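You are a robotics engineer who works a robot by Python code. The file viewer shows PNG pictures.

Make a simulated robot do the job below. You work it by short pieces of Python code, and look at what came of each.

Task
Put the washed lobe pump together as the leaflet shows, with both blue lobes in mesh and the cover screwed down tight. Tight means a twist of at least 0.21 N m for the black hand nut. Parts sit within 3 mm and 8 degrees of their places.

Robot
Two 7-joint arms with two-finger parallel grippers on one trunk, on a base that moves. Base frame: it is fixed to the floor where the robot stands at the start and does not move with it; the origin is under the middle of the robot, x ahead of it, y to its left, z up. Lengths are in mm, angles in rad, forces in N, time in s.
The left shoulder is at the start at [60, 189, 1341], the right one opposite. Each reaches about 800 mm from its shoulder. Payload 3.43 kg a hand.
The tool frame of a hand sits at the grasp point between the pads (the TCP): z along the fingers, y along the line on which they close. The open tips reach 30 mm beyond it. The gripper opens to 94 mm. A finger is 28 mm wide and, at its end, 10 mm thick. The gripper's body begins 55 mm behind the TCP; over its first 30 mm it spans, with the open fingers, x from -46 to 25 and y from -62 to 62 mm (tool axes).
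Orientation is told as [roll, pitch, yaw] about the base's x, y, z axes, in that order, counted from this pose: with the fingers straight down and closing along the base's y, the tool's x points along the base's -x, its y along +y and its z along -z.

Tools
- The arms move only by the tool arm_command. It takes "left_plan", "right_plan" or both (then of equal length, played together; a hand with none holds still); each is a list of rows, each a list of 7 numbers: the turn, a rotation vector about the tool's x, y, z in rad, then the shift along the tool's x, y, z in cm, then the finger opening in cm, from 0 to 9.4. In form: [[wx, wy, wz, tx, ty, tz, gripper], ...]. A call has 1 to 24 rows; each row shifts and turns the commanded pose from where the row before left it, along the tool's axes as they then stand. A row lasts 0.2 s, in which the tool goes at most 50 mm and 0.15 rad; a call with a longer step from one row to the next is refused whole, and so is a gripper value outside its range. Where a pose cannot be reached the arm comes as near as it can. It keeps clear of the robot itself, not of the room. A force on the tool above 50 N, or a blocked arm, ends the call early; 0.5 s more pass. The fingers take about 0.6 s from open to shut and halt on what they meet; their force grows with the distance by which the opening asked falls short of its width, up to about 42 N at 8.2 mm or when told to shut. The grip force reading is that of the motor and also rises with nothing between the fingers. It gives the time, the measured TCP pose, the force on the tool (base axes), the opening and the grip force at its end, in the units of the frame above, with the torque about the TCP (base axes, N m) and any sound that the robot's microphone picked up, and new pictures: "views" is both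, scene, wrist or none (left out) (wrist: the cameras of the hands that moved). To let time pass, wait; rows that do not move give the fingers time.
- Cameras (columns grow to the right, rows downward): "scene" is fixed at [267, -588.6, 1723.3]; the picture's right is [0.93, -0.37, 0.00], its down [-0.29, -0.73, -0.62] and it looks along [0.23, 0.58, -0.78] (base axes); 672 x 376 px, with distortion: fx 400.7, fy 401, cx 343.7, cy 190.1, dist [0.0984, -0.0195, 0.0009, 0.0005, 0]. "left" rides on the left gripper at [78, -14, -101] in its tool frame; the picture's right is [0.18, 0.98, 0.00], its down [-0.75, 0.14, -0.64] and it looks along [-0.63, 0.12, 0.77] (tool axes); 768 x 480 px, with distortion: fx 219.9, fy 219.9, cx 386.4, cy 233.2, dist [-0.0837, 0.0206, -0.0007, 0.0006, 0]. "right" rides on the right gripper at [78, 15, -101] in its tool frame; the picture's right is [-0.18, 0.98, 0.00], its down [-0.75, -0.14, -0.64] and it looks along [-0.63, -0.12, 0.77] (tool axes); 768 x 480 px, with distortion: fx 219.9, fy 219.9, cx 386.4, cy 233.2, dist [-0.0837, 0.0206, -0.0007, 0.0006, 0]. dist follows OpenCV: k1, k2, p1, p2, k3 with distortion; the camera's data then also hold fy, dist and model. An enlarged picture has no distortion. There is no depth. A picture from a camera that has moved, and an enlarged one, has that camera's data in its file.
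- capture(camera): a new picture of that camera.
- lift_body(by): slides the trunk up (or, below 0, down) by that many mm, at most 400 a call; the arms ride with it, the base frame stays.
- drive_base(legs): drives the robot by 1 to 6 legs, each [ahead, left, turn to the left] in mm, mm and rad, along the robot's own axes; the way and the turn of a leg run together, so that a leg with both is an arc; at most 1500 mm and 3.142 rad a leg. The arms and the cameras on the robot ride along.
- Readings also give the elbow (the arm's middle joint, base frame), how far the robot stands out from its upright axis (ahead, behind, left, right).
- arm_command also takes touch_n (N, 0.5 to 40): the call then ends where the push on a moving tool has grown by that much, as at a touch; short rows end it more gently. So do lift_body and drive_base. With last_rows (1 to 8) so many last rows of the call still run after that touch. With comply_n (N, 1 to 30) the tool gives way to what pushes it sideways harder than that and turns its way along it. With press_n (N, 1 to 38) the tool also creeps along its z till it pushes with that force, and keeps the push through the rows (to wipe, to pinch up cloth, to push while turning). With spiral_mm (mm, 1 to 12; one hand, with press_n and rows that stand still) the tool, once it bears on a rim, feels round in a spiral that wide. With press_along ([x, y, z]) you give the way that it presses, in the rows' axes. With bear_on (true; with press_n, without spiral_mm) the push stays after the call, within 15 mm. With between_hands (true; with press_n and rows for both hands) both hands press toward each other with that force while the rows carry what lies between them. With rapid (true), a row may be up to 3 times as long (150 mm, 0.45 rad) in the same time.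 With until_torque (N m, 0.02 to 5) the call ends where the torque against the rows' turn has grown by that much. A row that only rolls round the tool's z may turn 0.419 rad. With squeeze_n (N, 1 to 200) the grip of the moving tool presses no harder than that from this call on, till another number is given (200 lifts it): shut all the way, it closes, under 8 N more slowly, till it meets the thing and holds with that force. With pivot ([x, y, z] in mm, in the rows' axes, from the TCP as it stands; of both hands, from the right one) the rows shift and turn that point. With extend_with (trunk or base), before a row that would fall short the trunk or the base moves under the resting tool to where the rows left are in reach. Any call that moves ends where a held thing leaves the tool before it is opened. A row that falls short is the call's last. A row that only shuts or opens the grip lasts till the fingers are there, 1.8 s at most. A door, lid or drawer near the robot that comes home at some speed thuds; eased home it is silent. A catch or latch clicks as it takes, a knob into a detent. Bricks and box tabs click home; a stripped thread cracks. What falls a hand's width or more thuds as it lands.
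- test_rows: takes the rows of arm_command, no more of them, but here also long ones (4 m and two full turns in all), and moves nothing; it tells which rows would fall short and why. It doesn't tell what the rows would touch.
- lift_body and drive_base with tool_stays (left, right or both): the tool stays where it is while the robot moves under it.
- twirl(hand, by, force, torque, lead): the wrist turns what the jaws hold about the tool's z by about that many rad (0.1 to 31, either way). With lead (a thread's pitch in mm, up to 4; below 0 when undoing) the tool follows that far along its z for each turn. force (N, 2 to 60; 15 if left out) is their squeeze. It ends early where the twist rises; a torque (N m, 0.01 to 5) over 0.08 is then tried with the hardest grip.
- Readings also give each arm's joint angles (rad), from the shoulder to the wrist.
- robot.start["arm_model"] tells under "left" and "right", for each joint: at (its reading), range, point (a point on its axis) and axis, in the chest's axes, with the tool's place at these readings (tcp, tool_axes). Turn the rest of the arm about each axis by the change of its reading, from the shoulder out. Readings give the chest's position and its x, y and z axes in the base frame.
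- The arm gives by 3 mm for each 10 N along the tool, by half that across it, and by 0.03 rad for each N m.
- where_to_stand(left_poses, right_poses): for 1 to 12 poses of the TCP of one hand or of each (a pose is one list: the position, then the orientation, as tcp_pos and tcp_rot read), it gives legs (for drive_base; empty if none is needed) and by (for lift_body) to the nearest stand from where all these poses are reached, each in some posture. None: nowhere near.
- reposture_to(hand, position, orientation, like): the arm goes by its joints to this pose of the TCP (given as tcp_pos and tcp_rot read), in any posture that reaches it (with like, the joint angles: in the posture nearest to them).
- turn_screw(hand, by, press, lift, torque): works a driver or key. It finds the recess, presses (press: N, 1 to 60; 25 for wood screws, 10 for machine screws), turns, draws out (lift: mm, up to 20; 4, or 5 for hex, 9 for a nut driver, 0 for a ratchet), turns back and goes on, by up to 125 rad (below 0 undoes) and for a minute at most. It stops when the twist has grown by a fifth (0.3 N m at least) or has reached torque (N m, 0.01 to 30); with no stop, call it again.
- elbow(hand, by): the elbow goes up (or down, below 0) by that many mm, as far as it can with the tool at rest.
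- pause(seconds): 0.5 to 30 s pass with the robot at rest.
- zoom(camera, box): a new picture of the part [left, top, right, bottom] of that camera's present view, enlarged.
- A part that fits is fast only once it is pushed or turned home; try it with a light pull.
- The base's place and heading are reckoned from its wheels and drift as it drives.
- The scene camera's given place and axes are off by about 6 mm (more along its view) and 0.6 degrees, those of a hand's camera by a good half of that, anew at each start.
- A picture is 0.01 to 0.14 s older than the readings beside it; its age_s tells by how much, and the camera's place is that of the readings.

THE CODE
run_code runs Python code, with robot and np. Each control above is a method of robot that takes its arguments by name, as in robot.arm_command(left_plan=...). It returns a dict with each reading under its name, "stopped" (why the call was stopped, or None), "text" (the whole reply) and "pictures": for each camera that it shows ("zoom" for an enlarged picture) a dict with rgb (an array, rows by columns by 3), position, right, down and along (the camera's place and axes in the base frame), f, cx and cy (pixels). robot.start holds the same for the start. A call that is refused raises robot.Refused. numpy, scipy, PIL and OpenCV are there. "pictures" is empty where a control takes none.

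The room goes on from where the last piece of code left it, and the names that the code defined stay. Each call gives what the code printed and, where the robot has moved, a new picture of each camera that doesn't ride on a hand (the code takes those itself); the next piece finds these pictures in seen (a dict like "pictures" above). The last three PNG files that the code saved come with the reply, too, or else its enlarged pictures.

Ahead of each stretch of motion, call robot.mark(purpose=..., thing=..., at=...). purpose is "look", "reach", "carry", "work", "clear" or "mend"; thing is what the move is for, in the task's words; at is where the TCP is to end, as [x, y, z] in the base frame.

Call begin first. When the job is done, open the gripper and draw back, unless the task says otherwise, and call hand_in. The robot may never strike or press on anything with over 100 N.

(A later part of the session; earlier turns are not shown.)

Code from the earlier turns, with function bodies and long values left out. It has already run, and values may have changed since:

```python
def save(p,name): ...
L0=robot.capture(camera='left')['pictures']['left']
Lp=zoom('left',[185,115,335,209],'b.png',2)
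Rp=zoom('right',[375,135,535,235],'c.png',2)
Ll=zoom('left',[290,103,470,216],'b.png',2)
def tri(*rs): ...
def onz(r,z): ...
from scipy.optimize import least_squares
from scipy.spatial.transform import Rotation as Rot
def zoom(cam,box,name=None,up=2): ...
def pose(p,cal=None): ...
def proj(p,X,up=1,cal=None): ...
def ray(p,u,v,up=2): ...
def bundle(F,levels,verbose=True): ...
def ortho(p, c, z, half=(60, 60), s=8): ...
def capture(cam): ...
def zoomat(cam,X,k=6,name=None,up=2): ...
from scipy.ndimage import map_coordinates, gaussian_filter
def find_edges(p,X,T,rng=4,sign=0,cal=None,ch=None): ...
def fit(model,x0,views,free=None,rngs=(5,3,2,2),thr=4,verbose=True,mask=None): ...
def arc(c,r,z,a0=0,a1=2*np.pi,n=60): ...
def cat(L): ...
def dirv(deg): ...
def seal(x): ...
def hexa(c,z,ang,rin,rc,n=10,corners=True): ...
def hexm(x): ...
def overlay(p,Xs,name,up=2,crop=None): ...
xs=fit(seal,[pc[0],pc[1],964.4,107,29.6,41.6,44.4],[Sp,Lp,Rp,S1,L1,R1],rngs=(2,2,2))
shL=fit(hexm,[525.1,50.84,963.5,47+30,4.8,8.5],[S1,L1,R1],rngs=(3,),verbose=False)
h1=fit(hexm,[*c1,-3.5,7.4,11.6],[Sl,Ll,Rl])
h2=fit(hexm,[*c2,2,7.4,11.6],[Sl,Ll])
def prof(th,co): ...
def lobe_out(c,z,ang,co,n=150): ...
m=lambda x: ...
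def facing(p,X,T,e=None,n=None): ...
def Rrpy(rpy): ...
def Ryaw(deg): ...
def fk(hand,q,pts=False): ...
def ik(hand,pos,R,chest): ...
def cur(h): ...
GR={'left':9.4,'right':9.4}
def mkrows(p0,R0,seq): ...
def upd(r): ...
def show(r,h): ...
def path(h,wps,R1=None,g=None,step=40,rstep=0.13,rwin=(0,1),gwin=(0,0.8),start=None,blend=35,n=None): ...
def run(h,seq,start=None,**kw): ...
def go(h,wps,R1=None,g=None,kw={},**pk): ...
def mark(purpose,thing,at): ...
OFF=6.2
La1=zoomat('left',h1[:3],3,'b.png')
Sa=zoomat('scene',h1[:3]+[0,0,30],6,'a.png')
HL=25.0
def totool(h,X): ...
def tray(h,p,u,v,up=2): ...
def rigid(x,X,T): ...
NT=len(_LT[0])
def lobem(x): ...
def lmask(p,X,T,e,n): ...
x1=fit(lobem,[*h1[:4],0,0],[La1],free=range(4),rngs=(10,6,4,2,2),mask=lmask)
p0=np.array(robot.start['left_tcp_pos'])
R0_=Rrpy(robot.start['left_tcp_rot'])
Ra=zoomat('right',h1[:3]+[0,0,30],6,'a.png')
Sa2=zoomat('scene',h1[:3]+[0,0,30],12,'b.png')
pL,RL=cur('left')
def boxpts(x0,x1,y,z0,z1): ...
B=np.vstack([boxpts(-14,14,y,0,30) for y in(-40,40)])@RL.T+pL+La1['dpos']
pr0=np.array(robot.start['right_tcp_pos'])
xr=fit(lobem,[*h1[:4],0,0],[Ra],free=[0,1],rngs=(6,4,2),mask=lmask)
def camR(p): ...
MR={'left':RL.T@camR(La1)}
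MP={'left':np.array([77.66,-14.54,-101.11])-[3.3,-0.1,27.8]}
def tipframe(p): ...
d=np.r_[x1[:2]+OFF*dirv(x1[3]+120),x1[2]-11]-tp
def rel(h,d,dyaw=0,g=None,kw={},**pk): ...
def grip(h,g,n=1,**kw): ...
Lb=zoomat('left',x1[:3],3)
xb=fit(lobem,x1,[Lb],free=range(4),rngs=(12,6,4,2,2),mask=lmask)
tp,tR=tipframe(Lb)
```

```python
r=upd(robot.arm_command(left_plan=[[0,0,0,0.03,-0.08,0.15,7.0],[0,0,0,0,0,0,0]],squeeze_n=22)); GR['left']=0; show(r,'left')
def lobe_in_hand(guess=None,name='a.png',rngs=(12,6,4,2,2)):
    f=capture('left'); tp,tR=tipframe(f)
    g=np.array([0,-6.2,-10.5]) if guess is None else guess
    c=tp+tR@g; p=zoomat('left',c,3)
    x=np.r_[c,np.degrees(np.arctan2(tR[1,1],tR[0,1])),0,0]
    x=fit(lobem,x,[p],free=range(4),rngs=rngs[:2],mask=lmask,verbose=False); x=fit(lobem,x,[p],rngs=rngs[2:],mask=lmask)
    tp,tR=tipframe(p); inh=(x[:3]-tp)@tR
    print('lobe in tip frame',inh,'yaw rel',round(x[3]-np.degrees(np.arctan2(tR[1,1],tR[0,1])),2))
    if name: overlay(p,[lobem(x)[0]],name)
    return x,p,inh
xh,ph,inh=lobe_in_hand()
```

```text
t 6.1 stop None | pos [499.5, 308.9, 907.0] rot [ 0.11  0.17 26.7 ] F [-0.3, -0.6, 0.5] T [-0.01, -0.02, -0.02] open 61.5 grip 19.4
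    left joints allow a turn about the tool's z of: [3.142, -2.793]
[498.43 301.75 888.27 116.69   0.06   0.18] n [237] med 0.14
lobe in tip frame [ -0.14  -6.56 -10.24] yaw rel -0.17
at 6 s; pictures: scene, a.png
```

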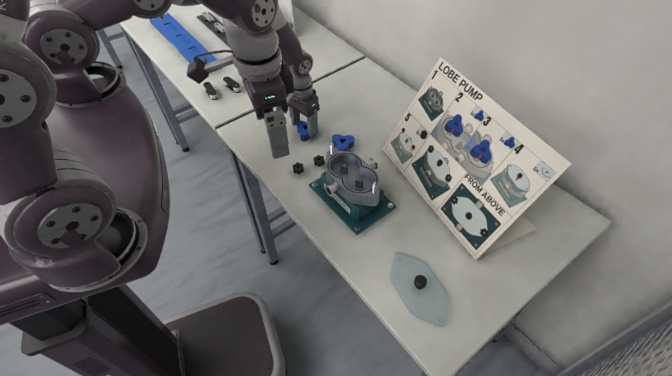

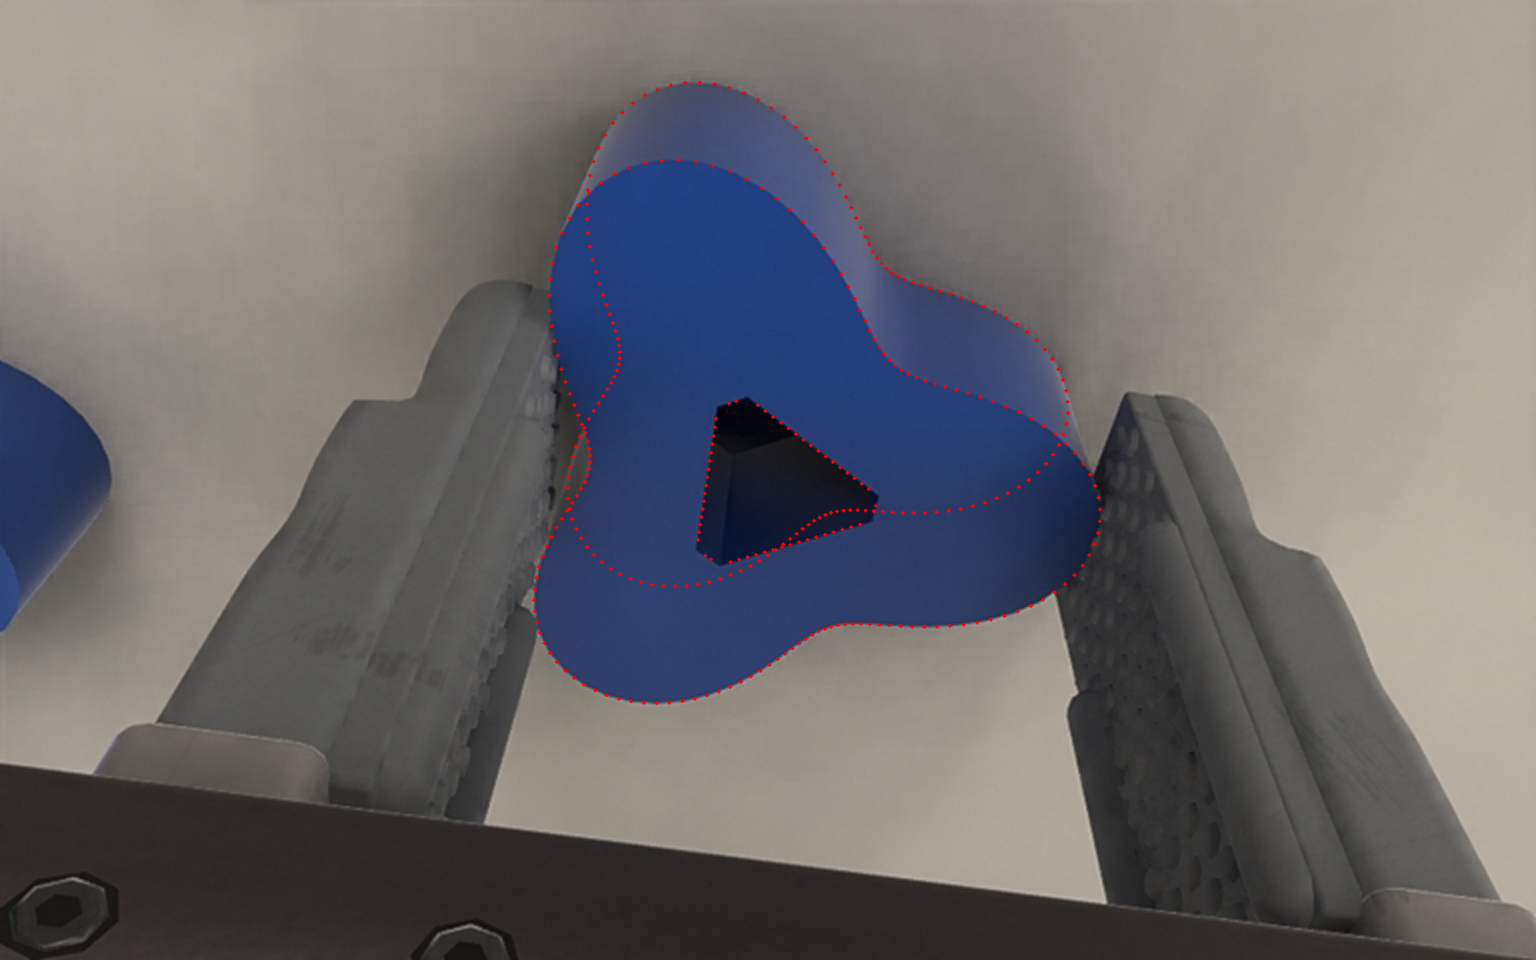

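```python
WO=np.array([3.3,-0.8,0])
AX=106.75; SA=AX-60
tL=np.r_[shL[:2]+6.5*dirv(SA),1017]+WO
p,_=cur('left')
seq=path('left',[[p[0],p[1],985],[515,200,1072],[tL[0],tL[1],1072],tL],Ryaw(SA-90),rwin=(0.08,0.85),blend=40)
t=robot.test_rows(left_plan=mkrows(*cur('left'),seq))['text']; print(len(seq),t)
if 'every row' in t:
    mark('carry','first blue lobe',tL); r=run('left',seq); print(r['left_joint angles'],r['right_tcp_pos'])
    xh,ph,inh=lobe_in_hand(inh,name=None)
    Lc1=zoomat('left',np.r_[xs[:2],964],2,'a.png'); Sc1=zoomat('scene',np.r_[xs[:2],974],6,'b.png'); Rc1=zoomat('right',np.r_[xs[:2],974],5,'c.png')
```

```text
15 every row is in reach
t 10.1 stop None | pos [533.2, 52.9, 1015.5] rot [ -0.11  -0.17 -43.2 ] F [0.0, 0.5, -1.8] T [-0.03, -0.01, 0.02] open 61.5 grip 19.9
    left joints allow a turn about the tool's z of: [2.443, -3.491]
[-0.278, 1.077, 0.253, 1.183, 0.005, 0.625, -0.48] [345.6, -58.1, 1255.3]
[525.83  50.94 997.99  46.68  -0.1   -0.08] n [239] med 0.16
lobe in tip frame [ -0.07  -6.58 -10.31] yaw rel -0.21
at 10 s; pictures: scene, a.png, b.png, c.png
```

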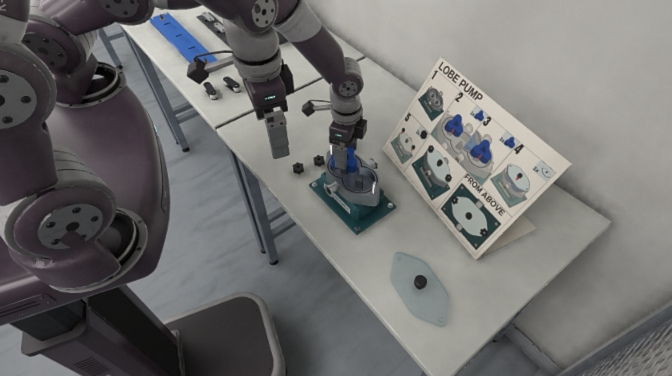

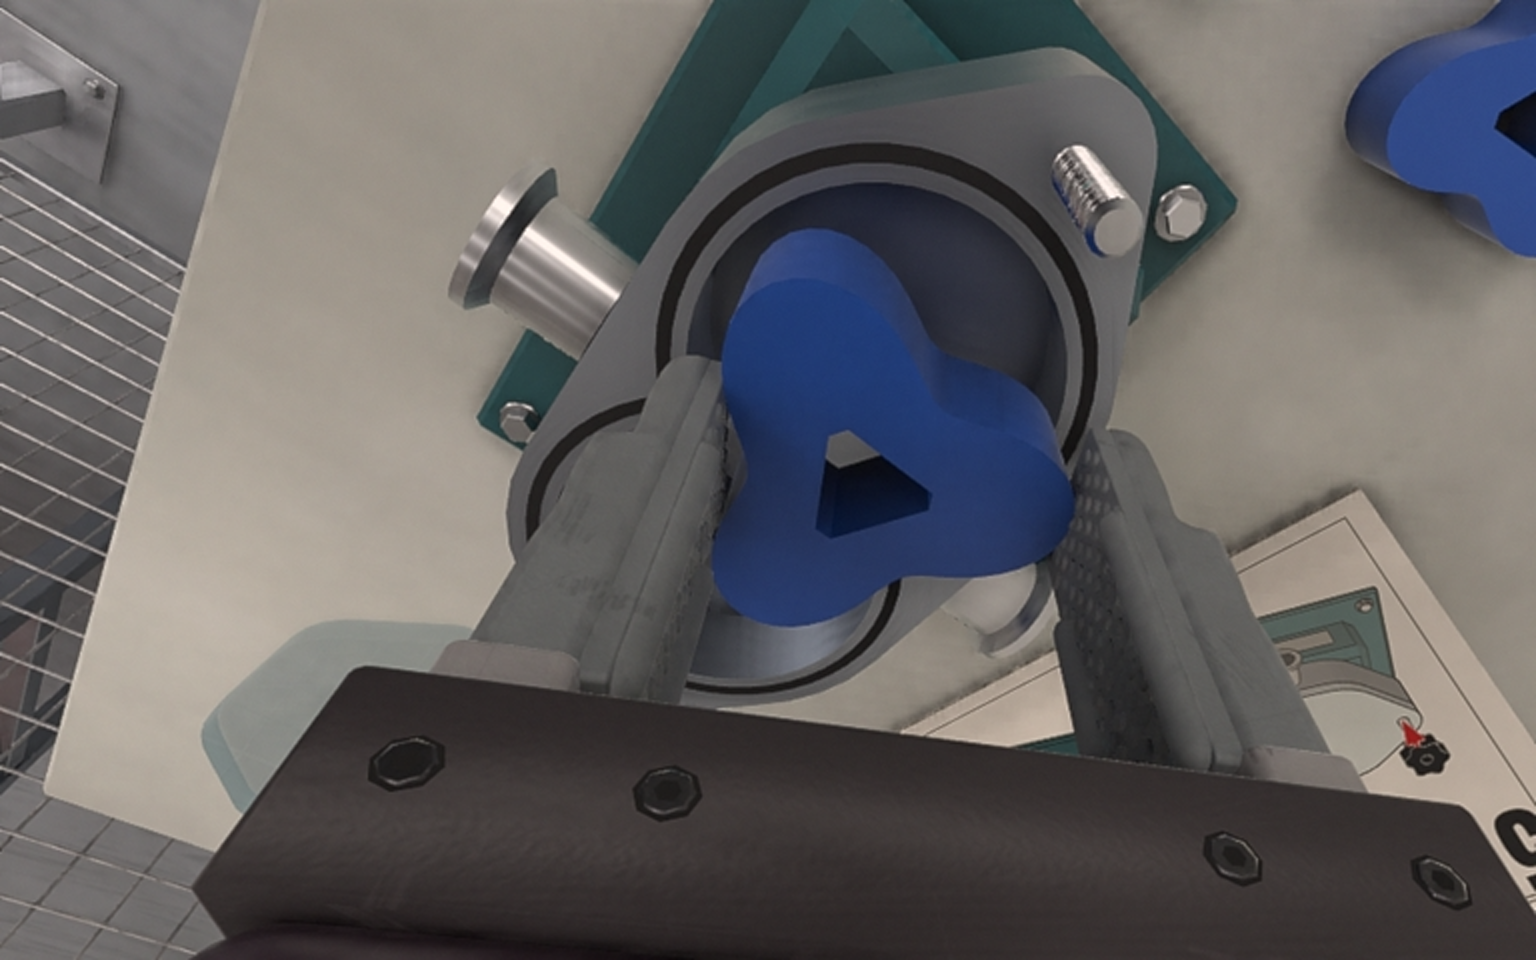

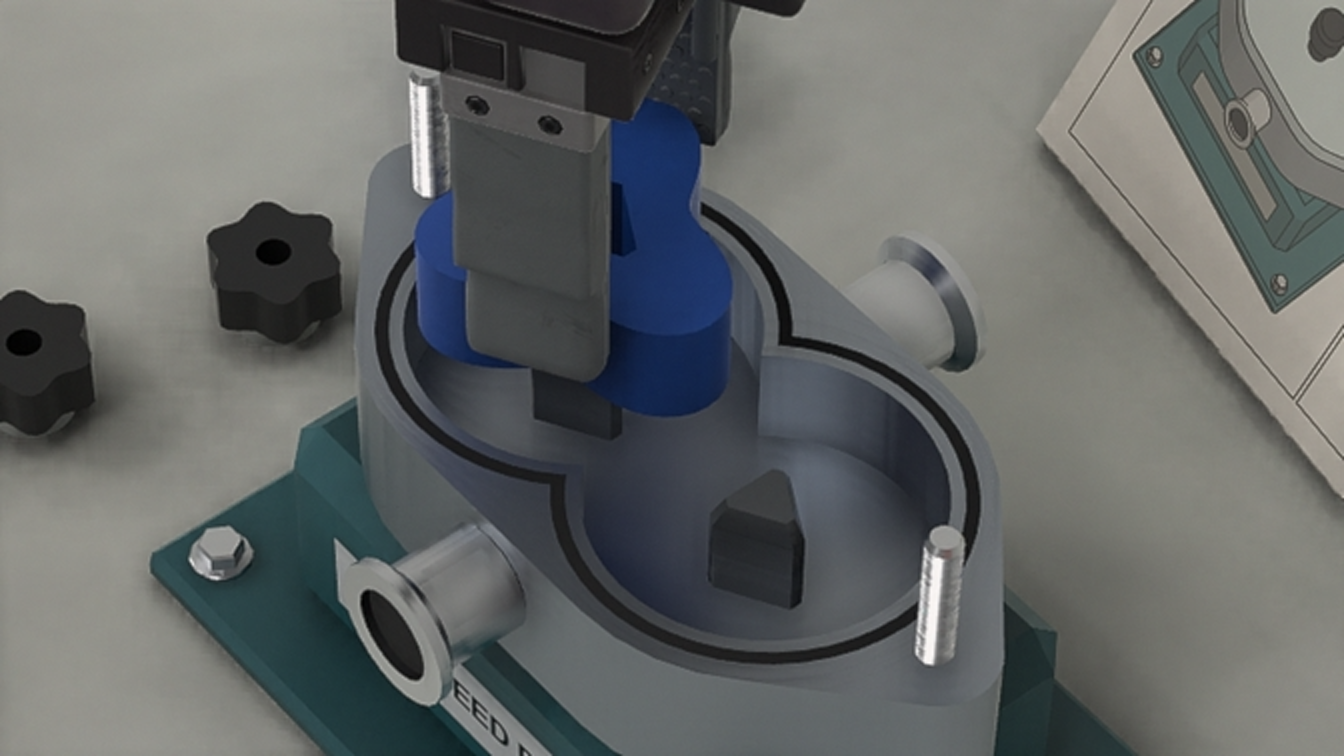

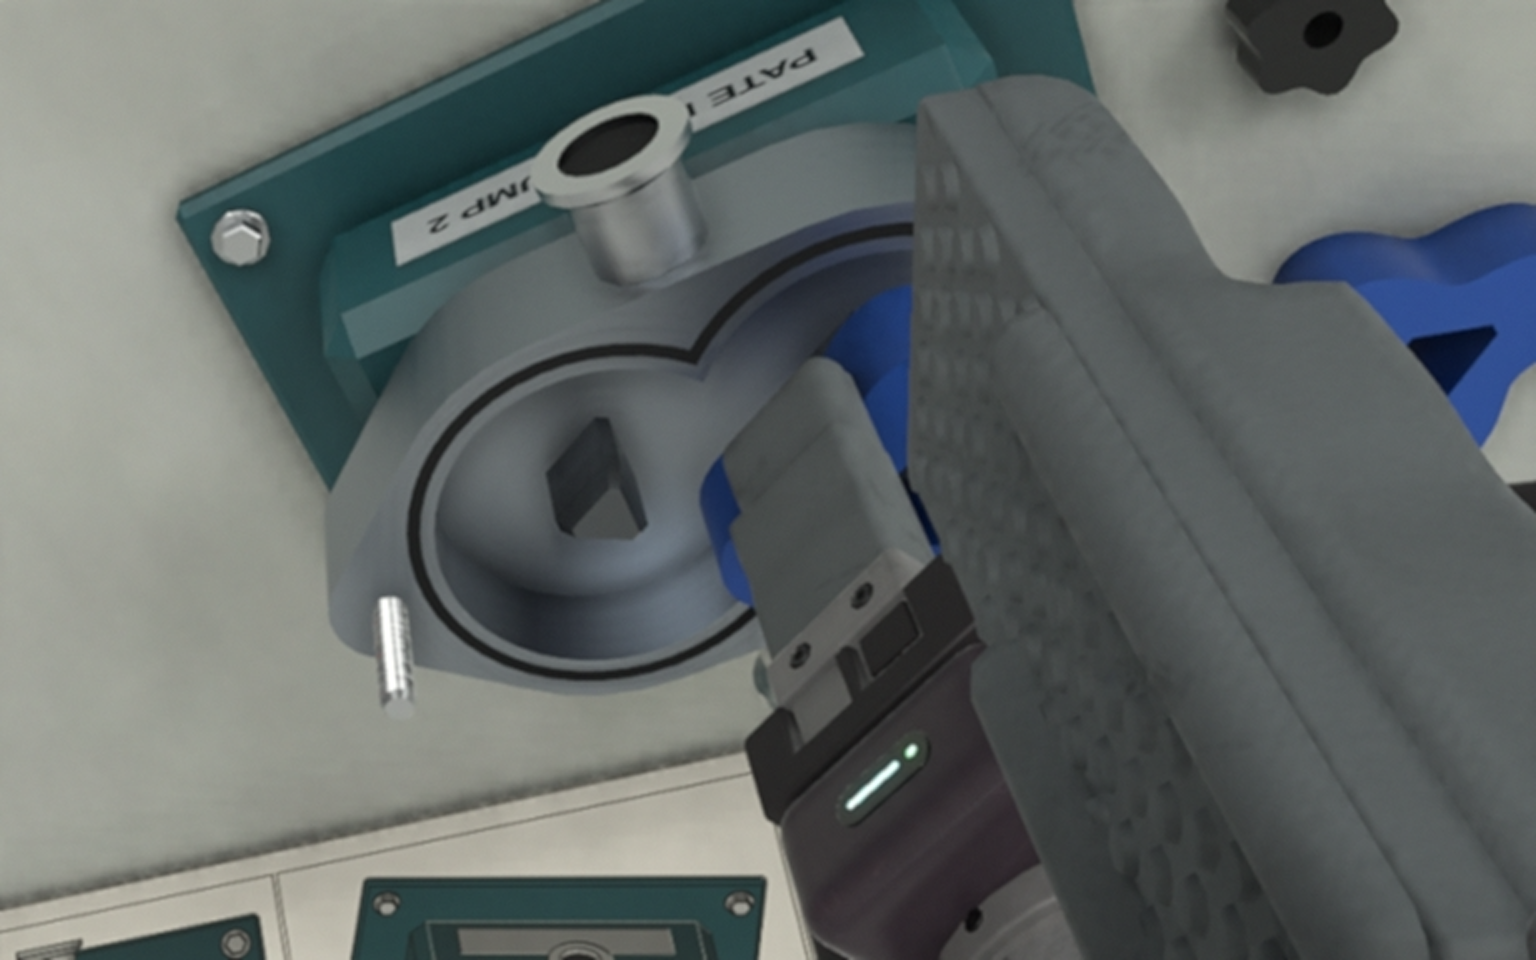

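```python
_PM=seal(np.r_[0,0,0,0,xs[4:]]); _PS=np.repeat([1,-1,1,-1],80)
def pumpm(x): return rigid(x,*_PM)
def fit_pump(p,x0=None,free=range(4),rngs=(14,8,4,2,2),name=None):
    x=np.r_[xs[:4],0,0] if x0 is None else np.array(x0,float)
    for it,rg in enumerate(rngs):
        fr=[0,1,2] if it==0 else list(free)
        X,T=pumpm(x); N=np.c_[T[:,1],-T[:,0],0*T[:,0]]
        uv=proj(p,X); t=proj(p,X+.05*T)-uv; n0=np.c_[t[:,1],-t[:,0]]; so=np.sign(((proj(p,X+.05*N)-uv)*n0).sum(1))
        e,n,st=find_edges(p,X,T,rg,sign=-_PS*so,ch=[.33,.33,.33]); ok=st>5
        # the band beside the edge must be dark and not blue
        U=e+(proj(p,X+1.5*N*_PS[:,None])-uv); c=np.stack([map_coordinates(p['fl'][...,k],[U[:,1],U[:,0]],order=1,mode='nearest') for k in range(3)],-1)
        if not p.get('glass'): ok&=(c.max(1)<60)&(c[:,2]<c[:,0]+12)
        def res(y):
            xx=x.copy(); xx[fr]=y; return ((proj(p,pumpm(xx)[0][ok])-e[ok])*n[ok]).sum(1)
        s=least_squares(res,x[fr],loss='soft_l1',f_scale=1.0)
        s=least_squares(res,s.x,loss='cauchy',f_scale=0.4); x[fr]=s.x
    print('pump',x,'n',ok.sum(),'med',np.median(np.abs(s.fun)).round(2))
    if name: overlay(p,[pumpm(x)[0][ok]],name)
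    return x
def ppt(x,a,z=0): return rigid(x,np.array([[a,0,z]],float),np.zeros((1,3)))[0][0]
xp=fit_pump(Lc1,name='a.png'); xp6=fit_pump(Lc1,xp,range(6),(2,2,2))
xl=fit(lobem,xh,[Lc1],rngs=(3,2,2),mask=lmask)
bot=lambda x: ppt(x,0,-HL)
print('hand: shaft-lobe',ppt(xp,xs[4])-bot(xl),ppt(xp6,xs[4])-bot(xl),'yaw',xp[3]-60-xl[3])
xps=fit_pump(Sc1,free=[0,1,2],rngs=(3,2,2))
g=xl.copy(); g[:3]+=xs[:3]-xp[:3]
xls=fit(lobem,g,[Sc1],free=[0,1,3],rngs=(4,3,2),mask=lmask)
print('scene: shaft-lobe',np.r_[shL[:2],xs[2]]-bot(xls),SA-xls[3])
```

```text
pump [533.23  24.65 962.96 106.66   0.     0.  ] n 232 med 0.08
pump [533.22  24.66 963.   106.67   0.01   0.07] n 232 med 0.08
[525.75  50.93 998.    46.67  -0.09  -0.04] n [244] med 0.13
hand: shaft-lobe [ -1.11   2.4  -10.04] [-1.12  2.41 -9.98] yaw -0.01048912111427569
pump [533.21  22.19 965.05 106.77   0.     0.  ] n 242 med 0.09
[525.89  48.31 999.51  46.94  -0.09  -0.04] n [149] med 0.16
scene: shaft-lobe [ -1.09   3.11 -10.04] -0.19361009721595934
at 10 s; pictures: a.png
```

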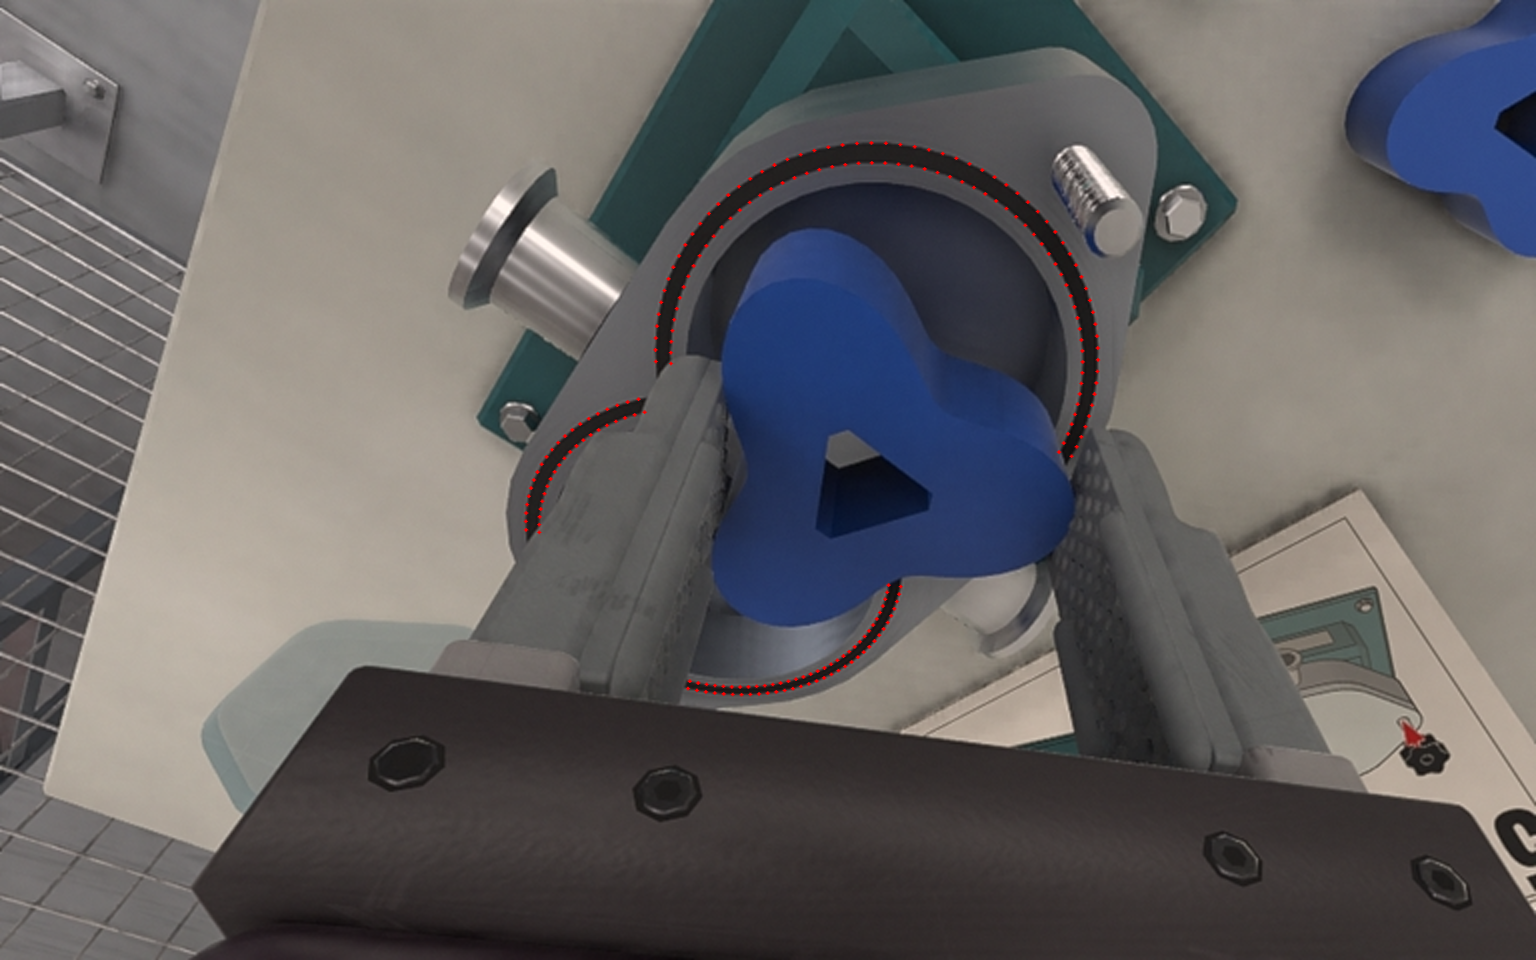

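```python
def measure(side,name=None):
    global xp,xl
    p=zoomat('left',np.r_[ppt(xp,side*15)[:2],968],2.2)
    xp=fit_pump(p,xp)
    tp,tR=tipframe(p); x=np.r_[tp+tR@inh,np.degrees(np.arctan2(tR[1,1],tR[0,1])),0,0]
    x=fit(lobem,x,[p],free=range(4),rngs=(8,4),mask=lmask,verbose=False); xl=fit(lobem,x,[p],rngs=(3,2,2),mask=lmask)
    d=ppt(xp,side*xs[4])-bot(xl); dy=xp[3]-60-xl[3]
    print('shaft-lobe',d,'yaw',round(dy,2),'tips over rim',round(tp[2]-xp[2],2),'in hand',(xl[:3]-tp)@tR)
    if name: overlay(p,[pumpm(xp)[0],lobem(xl)[0][:NT]],name)
    return d,dy,tp[2]-xp[2]
mark('carry','first blue lobe',cur('left')[0]+[-1.1,2.6,-23])
r=rel('left',[-1.1,2.6,-7.5])
d,dy,hh=measure(1)
```

```text
t 10.8 stop None | pos [531.0, 57.0, 1009.1] rot [ -0.11  -0.11 -43.2 ] F [-0.1, -0.7, -1.8] T [-0.01, -0.01, -0.02] open 61.5 grip 19.2
    left joints allow a turn about the tool's z of: [2.443, -3.491]
pump [533.74  24.34 964.67 106.68   0.     0.  ] n 214 med 0.09
[524.93  53.71 993.09  46.7   -0.06  -0.11] n [247] med 0.13
shaft-lobe [ 0.17 -0.71 -3.42] yaw -0.02 tips over rim 18.07 in hand [ -0.01  -6.64 -10.35]
at 11 s; pictures: scene, 092_zoom.png
```

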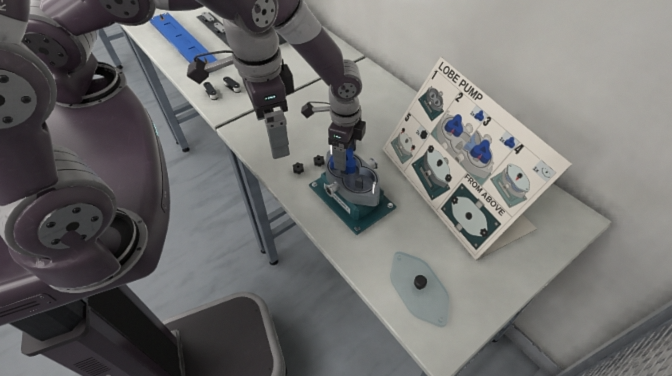

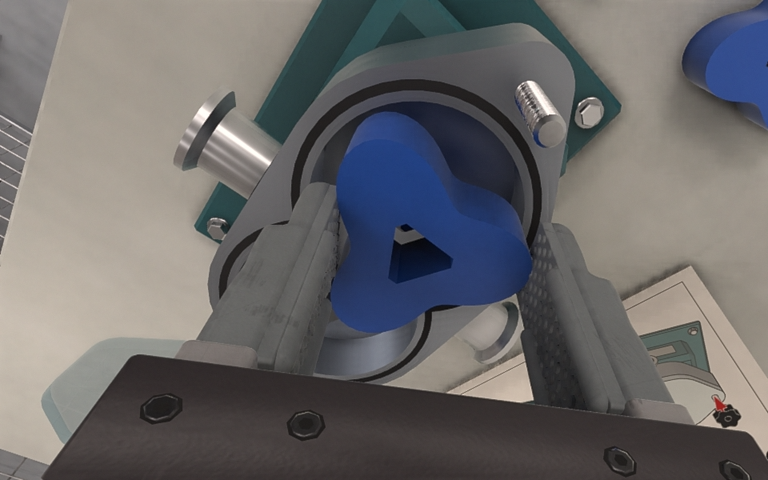

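```python
def insert(h,d,depth,touch=6,first=2.0,st=3.0,**kw):
    p,R=cur(h); n=int(np.ceil((depth-first)/st))
    seq=[(p+[d[0],d[1],-z],R,GR[h]) for z in np.linspace(first,depth,n+1)]
    return run(h,seq,touch_n=touch,**kw)
r=insert('left',[0.15,-0.55],hh-1.2,first=1.5)
d,dy,hh=measure(1,'a.png'); zoomat('scene',np.r_[xs[:2],974],6,'b.png');
```

```text
t 12.6 stop None | pos [531.7, 56.9, 991.1] rot [ -0.11  -0.17 -43.2 ] F [-0.9, -0.2, -1.6] T [0.01, 0.02, 0.02] open 61.5 grip 19.5
    left joints allow a turn about the tool's z of: [2.443, -3.491]
pump [533.6   24.84 962.9  106.71   0.     0.  ] n 189 med 0.08
[524.88  54.08 973.51  46.68  -0.2   -0.16] n [238] med 0.12
shaft-lobe [ 0.06 -0.52 14.39] yaw 0.02 tips over rim 0.13 in hand [  0.05  -6.67 -10.46]
at 13 s; pictures: scene, a.png, b.png
```

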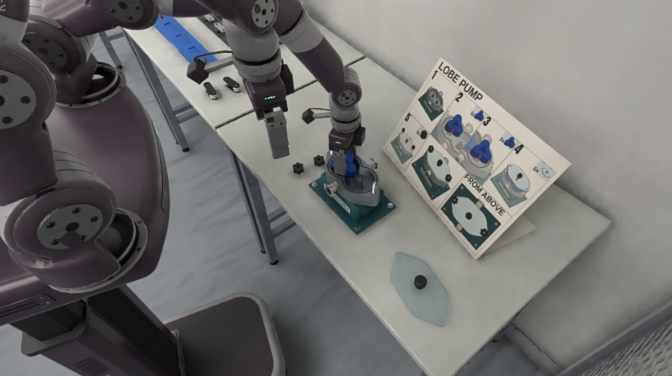

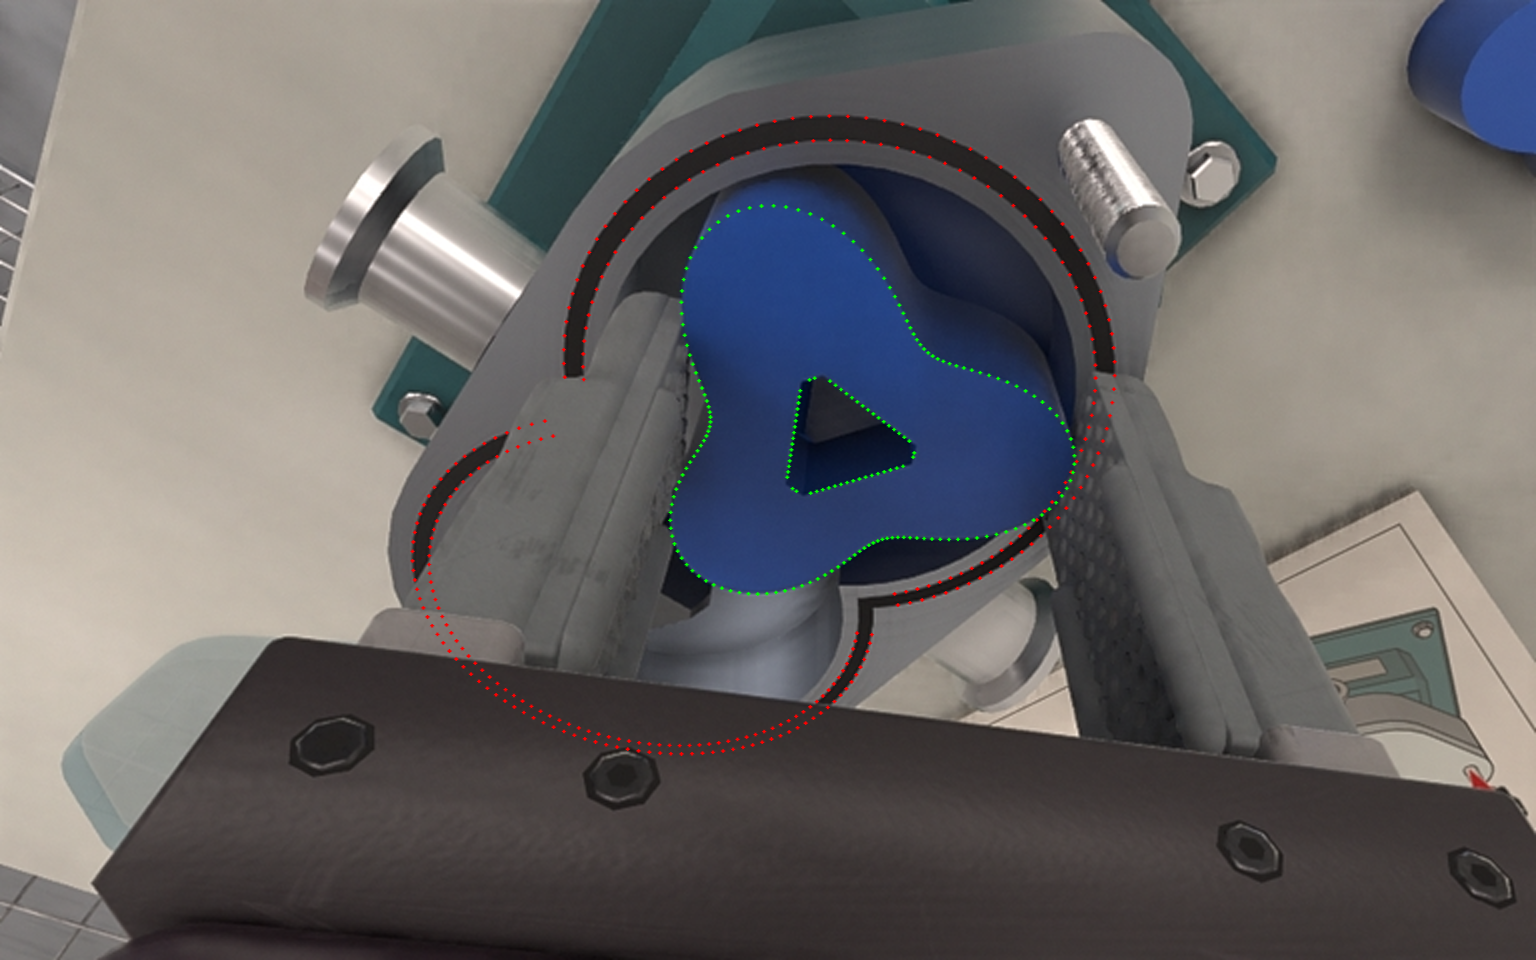

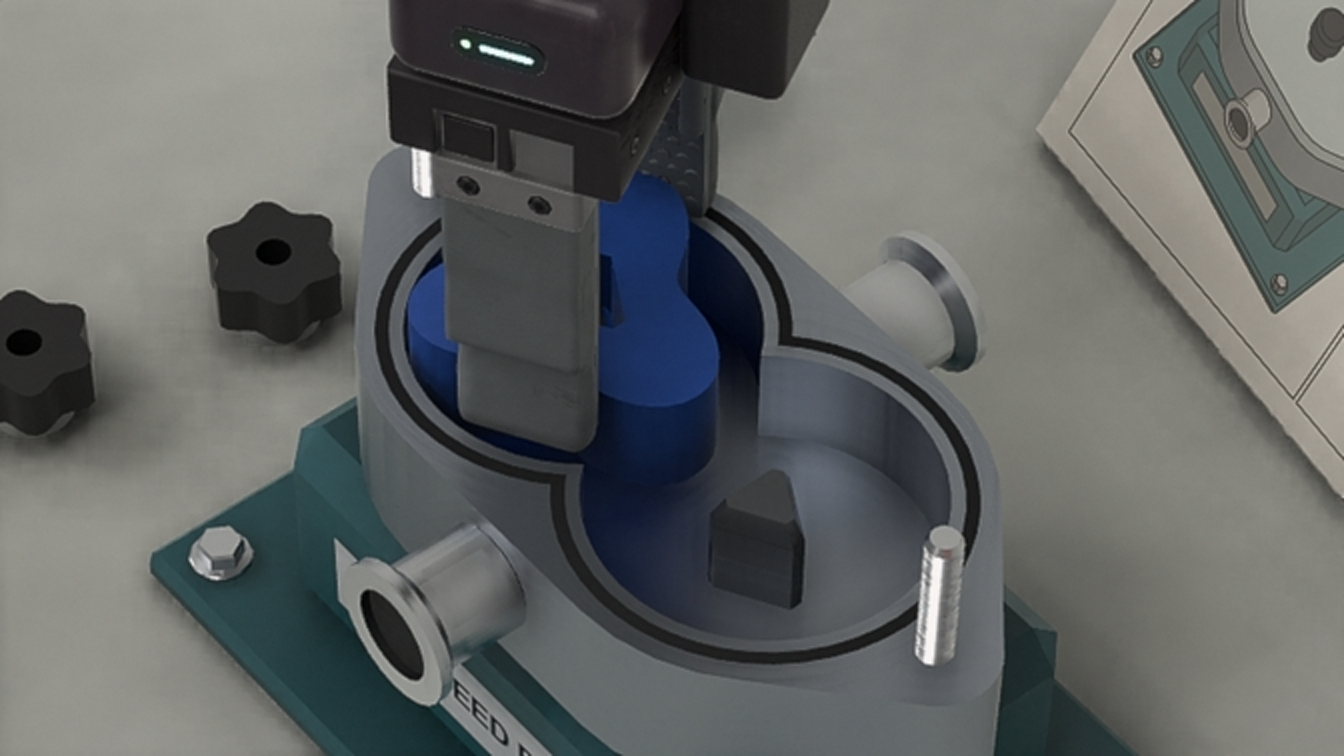

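```python
mark('clear','first blue lobe',cur('left')[0])
r=upd(robot.arm_command(left_plan=[[0,0,0,0,0,0,6.5],[0,0,0,0,0,-0.1,6.9],[0,0,0,0,0,-0.3,7.3]])); GR['left']=7.3; show(r,'left')
def seated(side,name='a.png'):
    global xp
    p=zoomat('left',np.r_[ppt(xp,side*15)[:2],968],2.2); xp=fit_pump(p,xp)
    def mk(p,X,T,e,n): m=lmask(p,X,T,e,n); m[NT:]=False; return m
    x=fit(lobem,np.r_[ppt(xp,side*xs[4],-0.6),xp[3]-60,0,0],[p],rngs=(6,4,2,2),mask=mk)
    print('lobe top - rim centre',x[:3]-ppt(xp,side*xs[4]),'yaw',x[3]-xp[3]+60); overlay(p,[lobem(x)[0][:NT]],name)
seated(1)
```

```text
t 13.8 stop None | pos [531.7, 58.3, 994.7] rot [ -0.11  -0.11 -43.2 ] F [-0.1, 0.0, -0.3] T [-0.01, 0.02, -0.01] open 73.1 grip 0.1
    left joints allow a turn about the tool's z of: [2.443, -3.491]
pump [532.21  25.38 962.92 106.65   0.     0.  ] n 174 med 0.08
[523.06  54.03 962.74  46.75   0.11   0.11] n [204] med 0.1
lobe top - rim centre [-0.59  0.   -0.18] yaw 0.1014000838318907
at 14 s; pictures: scene, a.png
```

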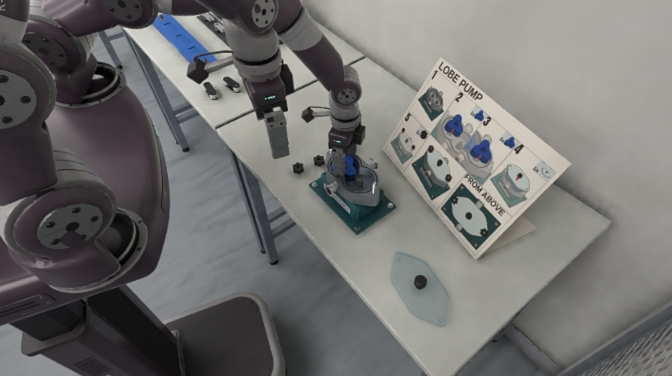

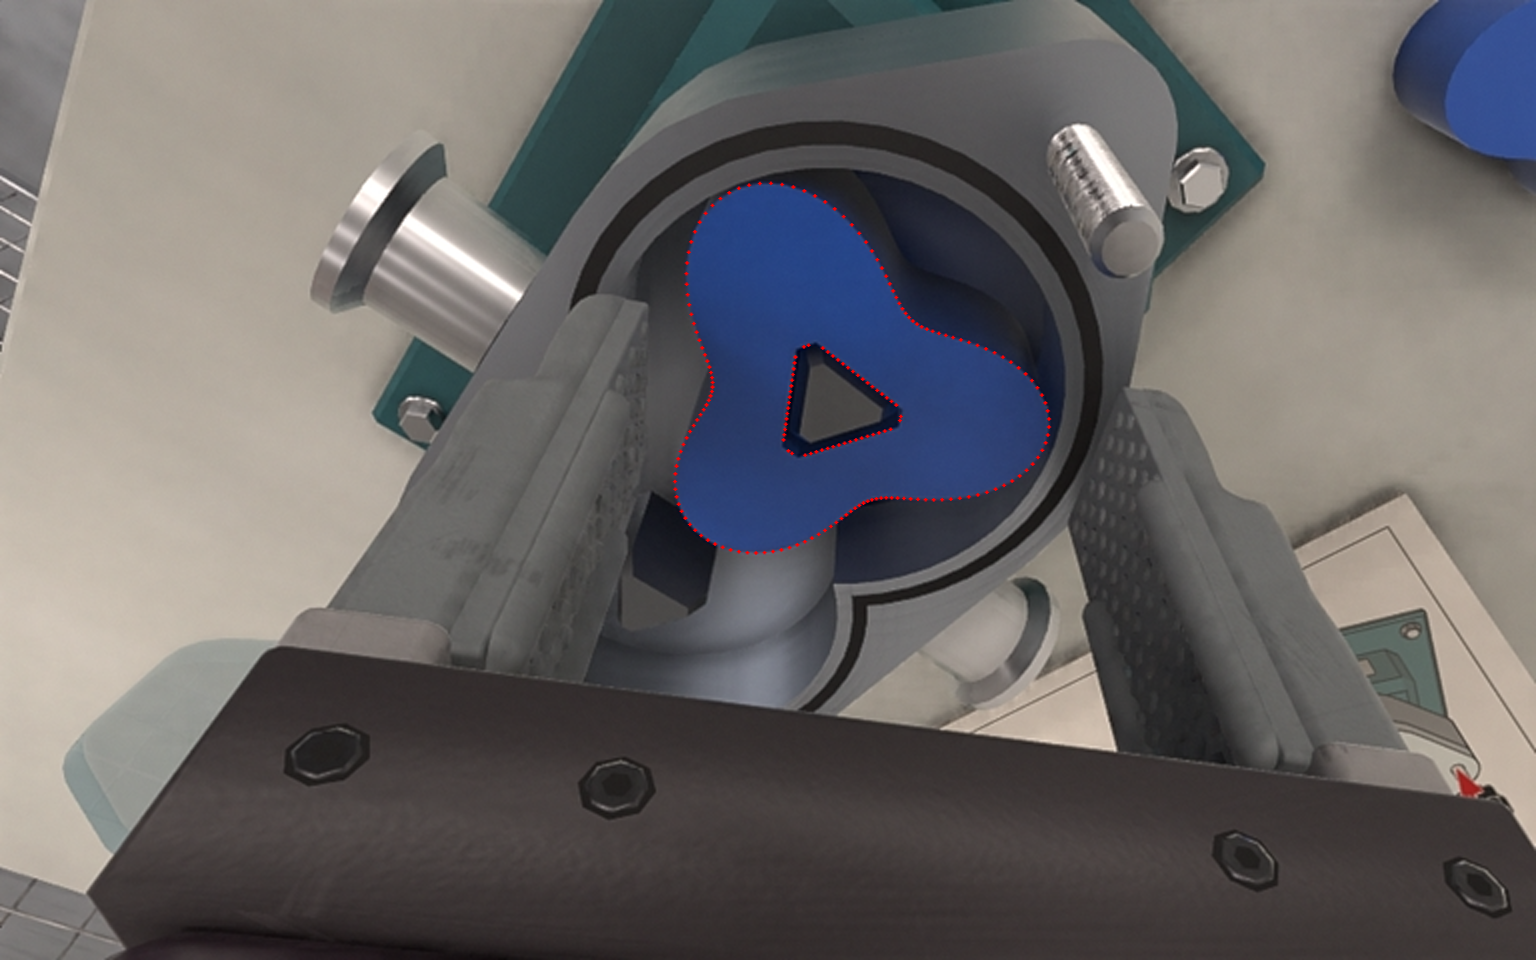

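```python
WO=np.array([2.6,0.3,0])
g2=np.r_[h2[:2]+6.5*dirv(h2[3]),906.5]+WO
p,_=cur('left')
seq=path('left',[[p[0],p[1],1062],[g2[0],g2[1],1050],g2+[0,0,5]],Ryaw(h2[3]-90),8.0,rwin=(0.15,0.75),gwin=(0.15,0.7),blend=40)
t=robot.test_rows(left_plan=mkrows(*cur('left'),seq))['text']; print(len(seq),t)
if 'every row' in t:
    mark('reach','second blue lobe',g2); r=run('left',seq); print(r['left_joint angles'])
    xh,ph,i2=lobe_in_hand(np.array([0,-6.5,-5.5]),rngs=(20,8,4,2,2))
```

```text
13 every row is in reach
t 16.9 stop None | pos [590.4, 210.5, 912.6] rot [  0.11   0.   -88.69] F [0.0, 0.1, -0.4] T [0.02, -0.03, -0.03] open 80.2 grip 0.1
    left joints allow a turn about the tool's z of: [1.396, -4.538]
[0.038, 1.593, 0.089, 0.674, -0.002, 0.782, -1.585]
[584.15 211.48 887.13   1.45   0.04  -0.14] n [240] med 0.1
lobe in tip frame [-0.8  -5.98 -3.09] yaw rel -0.02
at 17 s; pictures: scene, a.png
```

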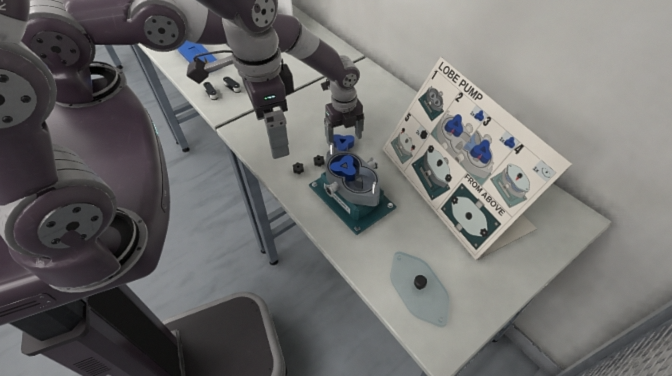

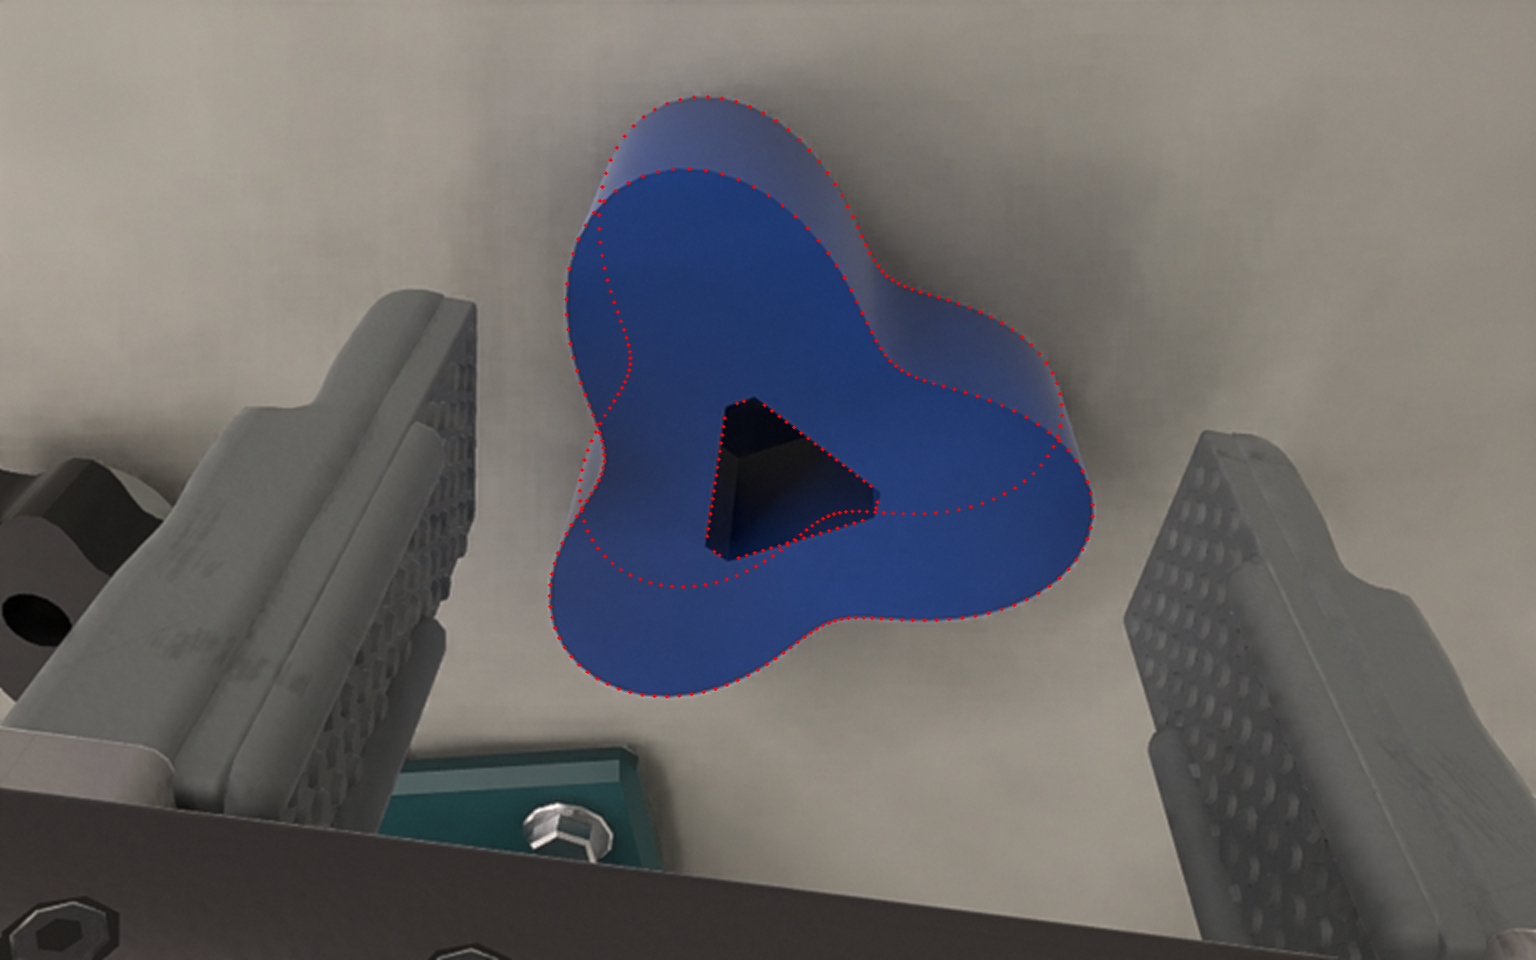

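```python
r=upd(robot.arm_command(left_plan=[[0,0,0,-0.08,0.05,0.4,7.6],[0,0,0,0,0,0.3,7.0],[0,0,0,0,0,0,0]],squeeze_n=22)); GR['left']=0; show(r,'left')
xh,ph,inh=lobe_in_hand(name=None)
tR_=np.r_[shR[:2]+6.5*dirv(SA),1014]+WO
p,_=cur('left')
seq=path('left',[[p[0],p[1],1068],[tR_[0],tR_[1],1066],tR_],Ryaw(SA-90),rwin=(0.15,0.85),blend=55)
t=robot.test_rows(left_plan=mkrows(*cur('left'),seq))['text']; print(len(seq),t)
if 'every row' in t and 59<r['left_opening']<64 and inh[2]<-8:
    mark('carry','second blue lobe',tR_); r=run('left',seq); print(r['left_joint angles'])
    d,dy,hh=measure(-1,'a.png'); Sc1=zoomat('scene',np.r_[xs[:2],974],6,'b.png')
```

```text
t 18.4 stop None | pos [590.8, 207.1, 905.7] rot [  0.29   0.06 -88.69] F [0.7, -0.3, 0.9] T [0.04, 0.06, 0.01] open 61.5 grip 18.8
    left joints allow a turn about the tool's z of: [1.396, -4.538]
[583.96 210.29 888.17   1.49  -0.15  -0.55] n [239] med 0.13
lobe in tip frame [ 1.38 -6.56 -9.94] yaw rel 0.06
13 every row is in reach
t 21.5 stop None | pos [552.1, -0.7, 1013.8] rot [ -0.17   0.23 -43.2 ] F [-0.2, -0.6, 0.0] T [0.02, -0.02, 0.03] open 61.5 grip 19.8
    left joints allow a turn about the tool's z of: [2.618, -3.316]
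[-0.368, 1.211, 0.197, 0.955, 0.0, 0.778, -0.384]
pump [533.83  24.19 963.7  106.74   0.     0.  ] n 158 med 0.08
[544.34  -2.52 996.45  47.1    0.15  -0.13] n [216] med 0.14
shaft-lobe [-1.96 -1.99 -7.75] yaw -0.37 tips over rim 22.76 in hand [ 1.44 -6.64 -9.99]
at 21 s; pictures: scene, a.png, b.png
```

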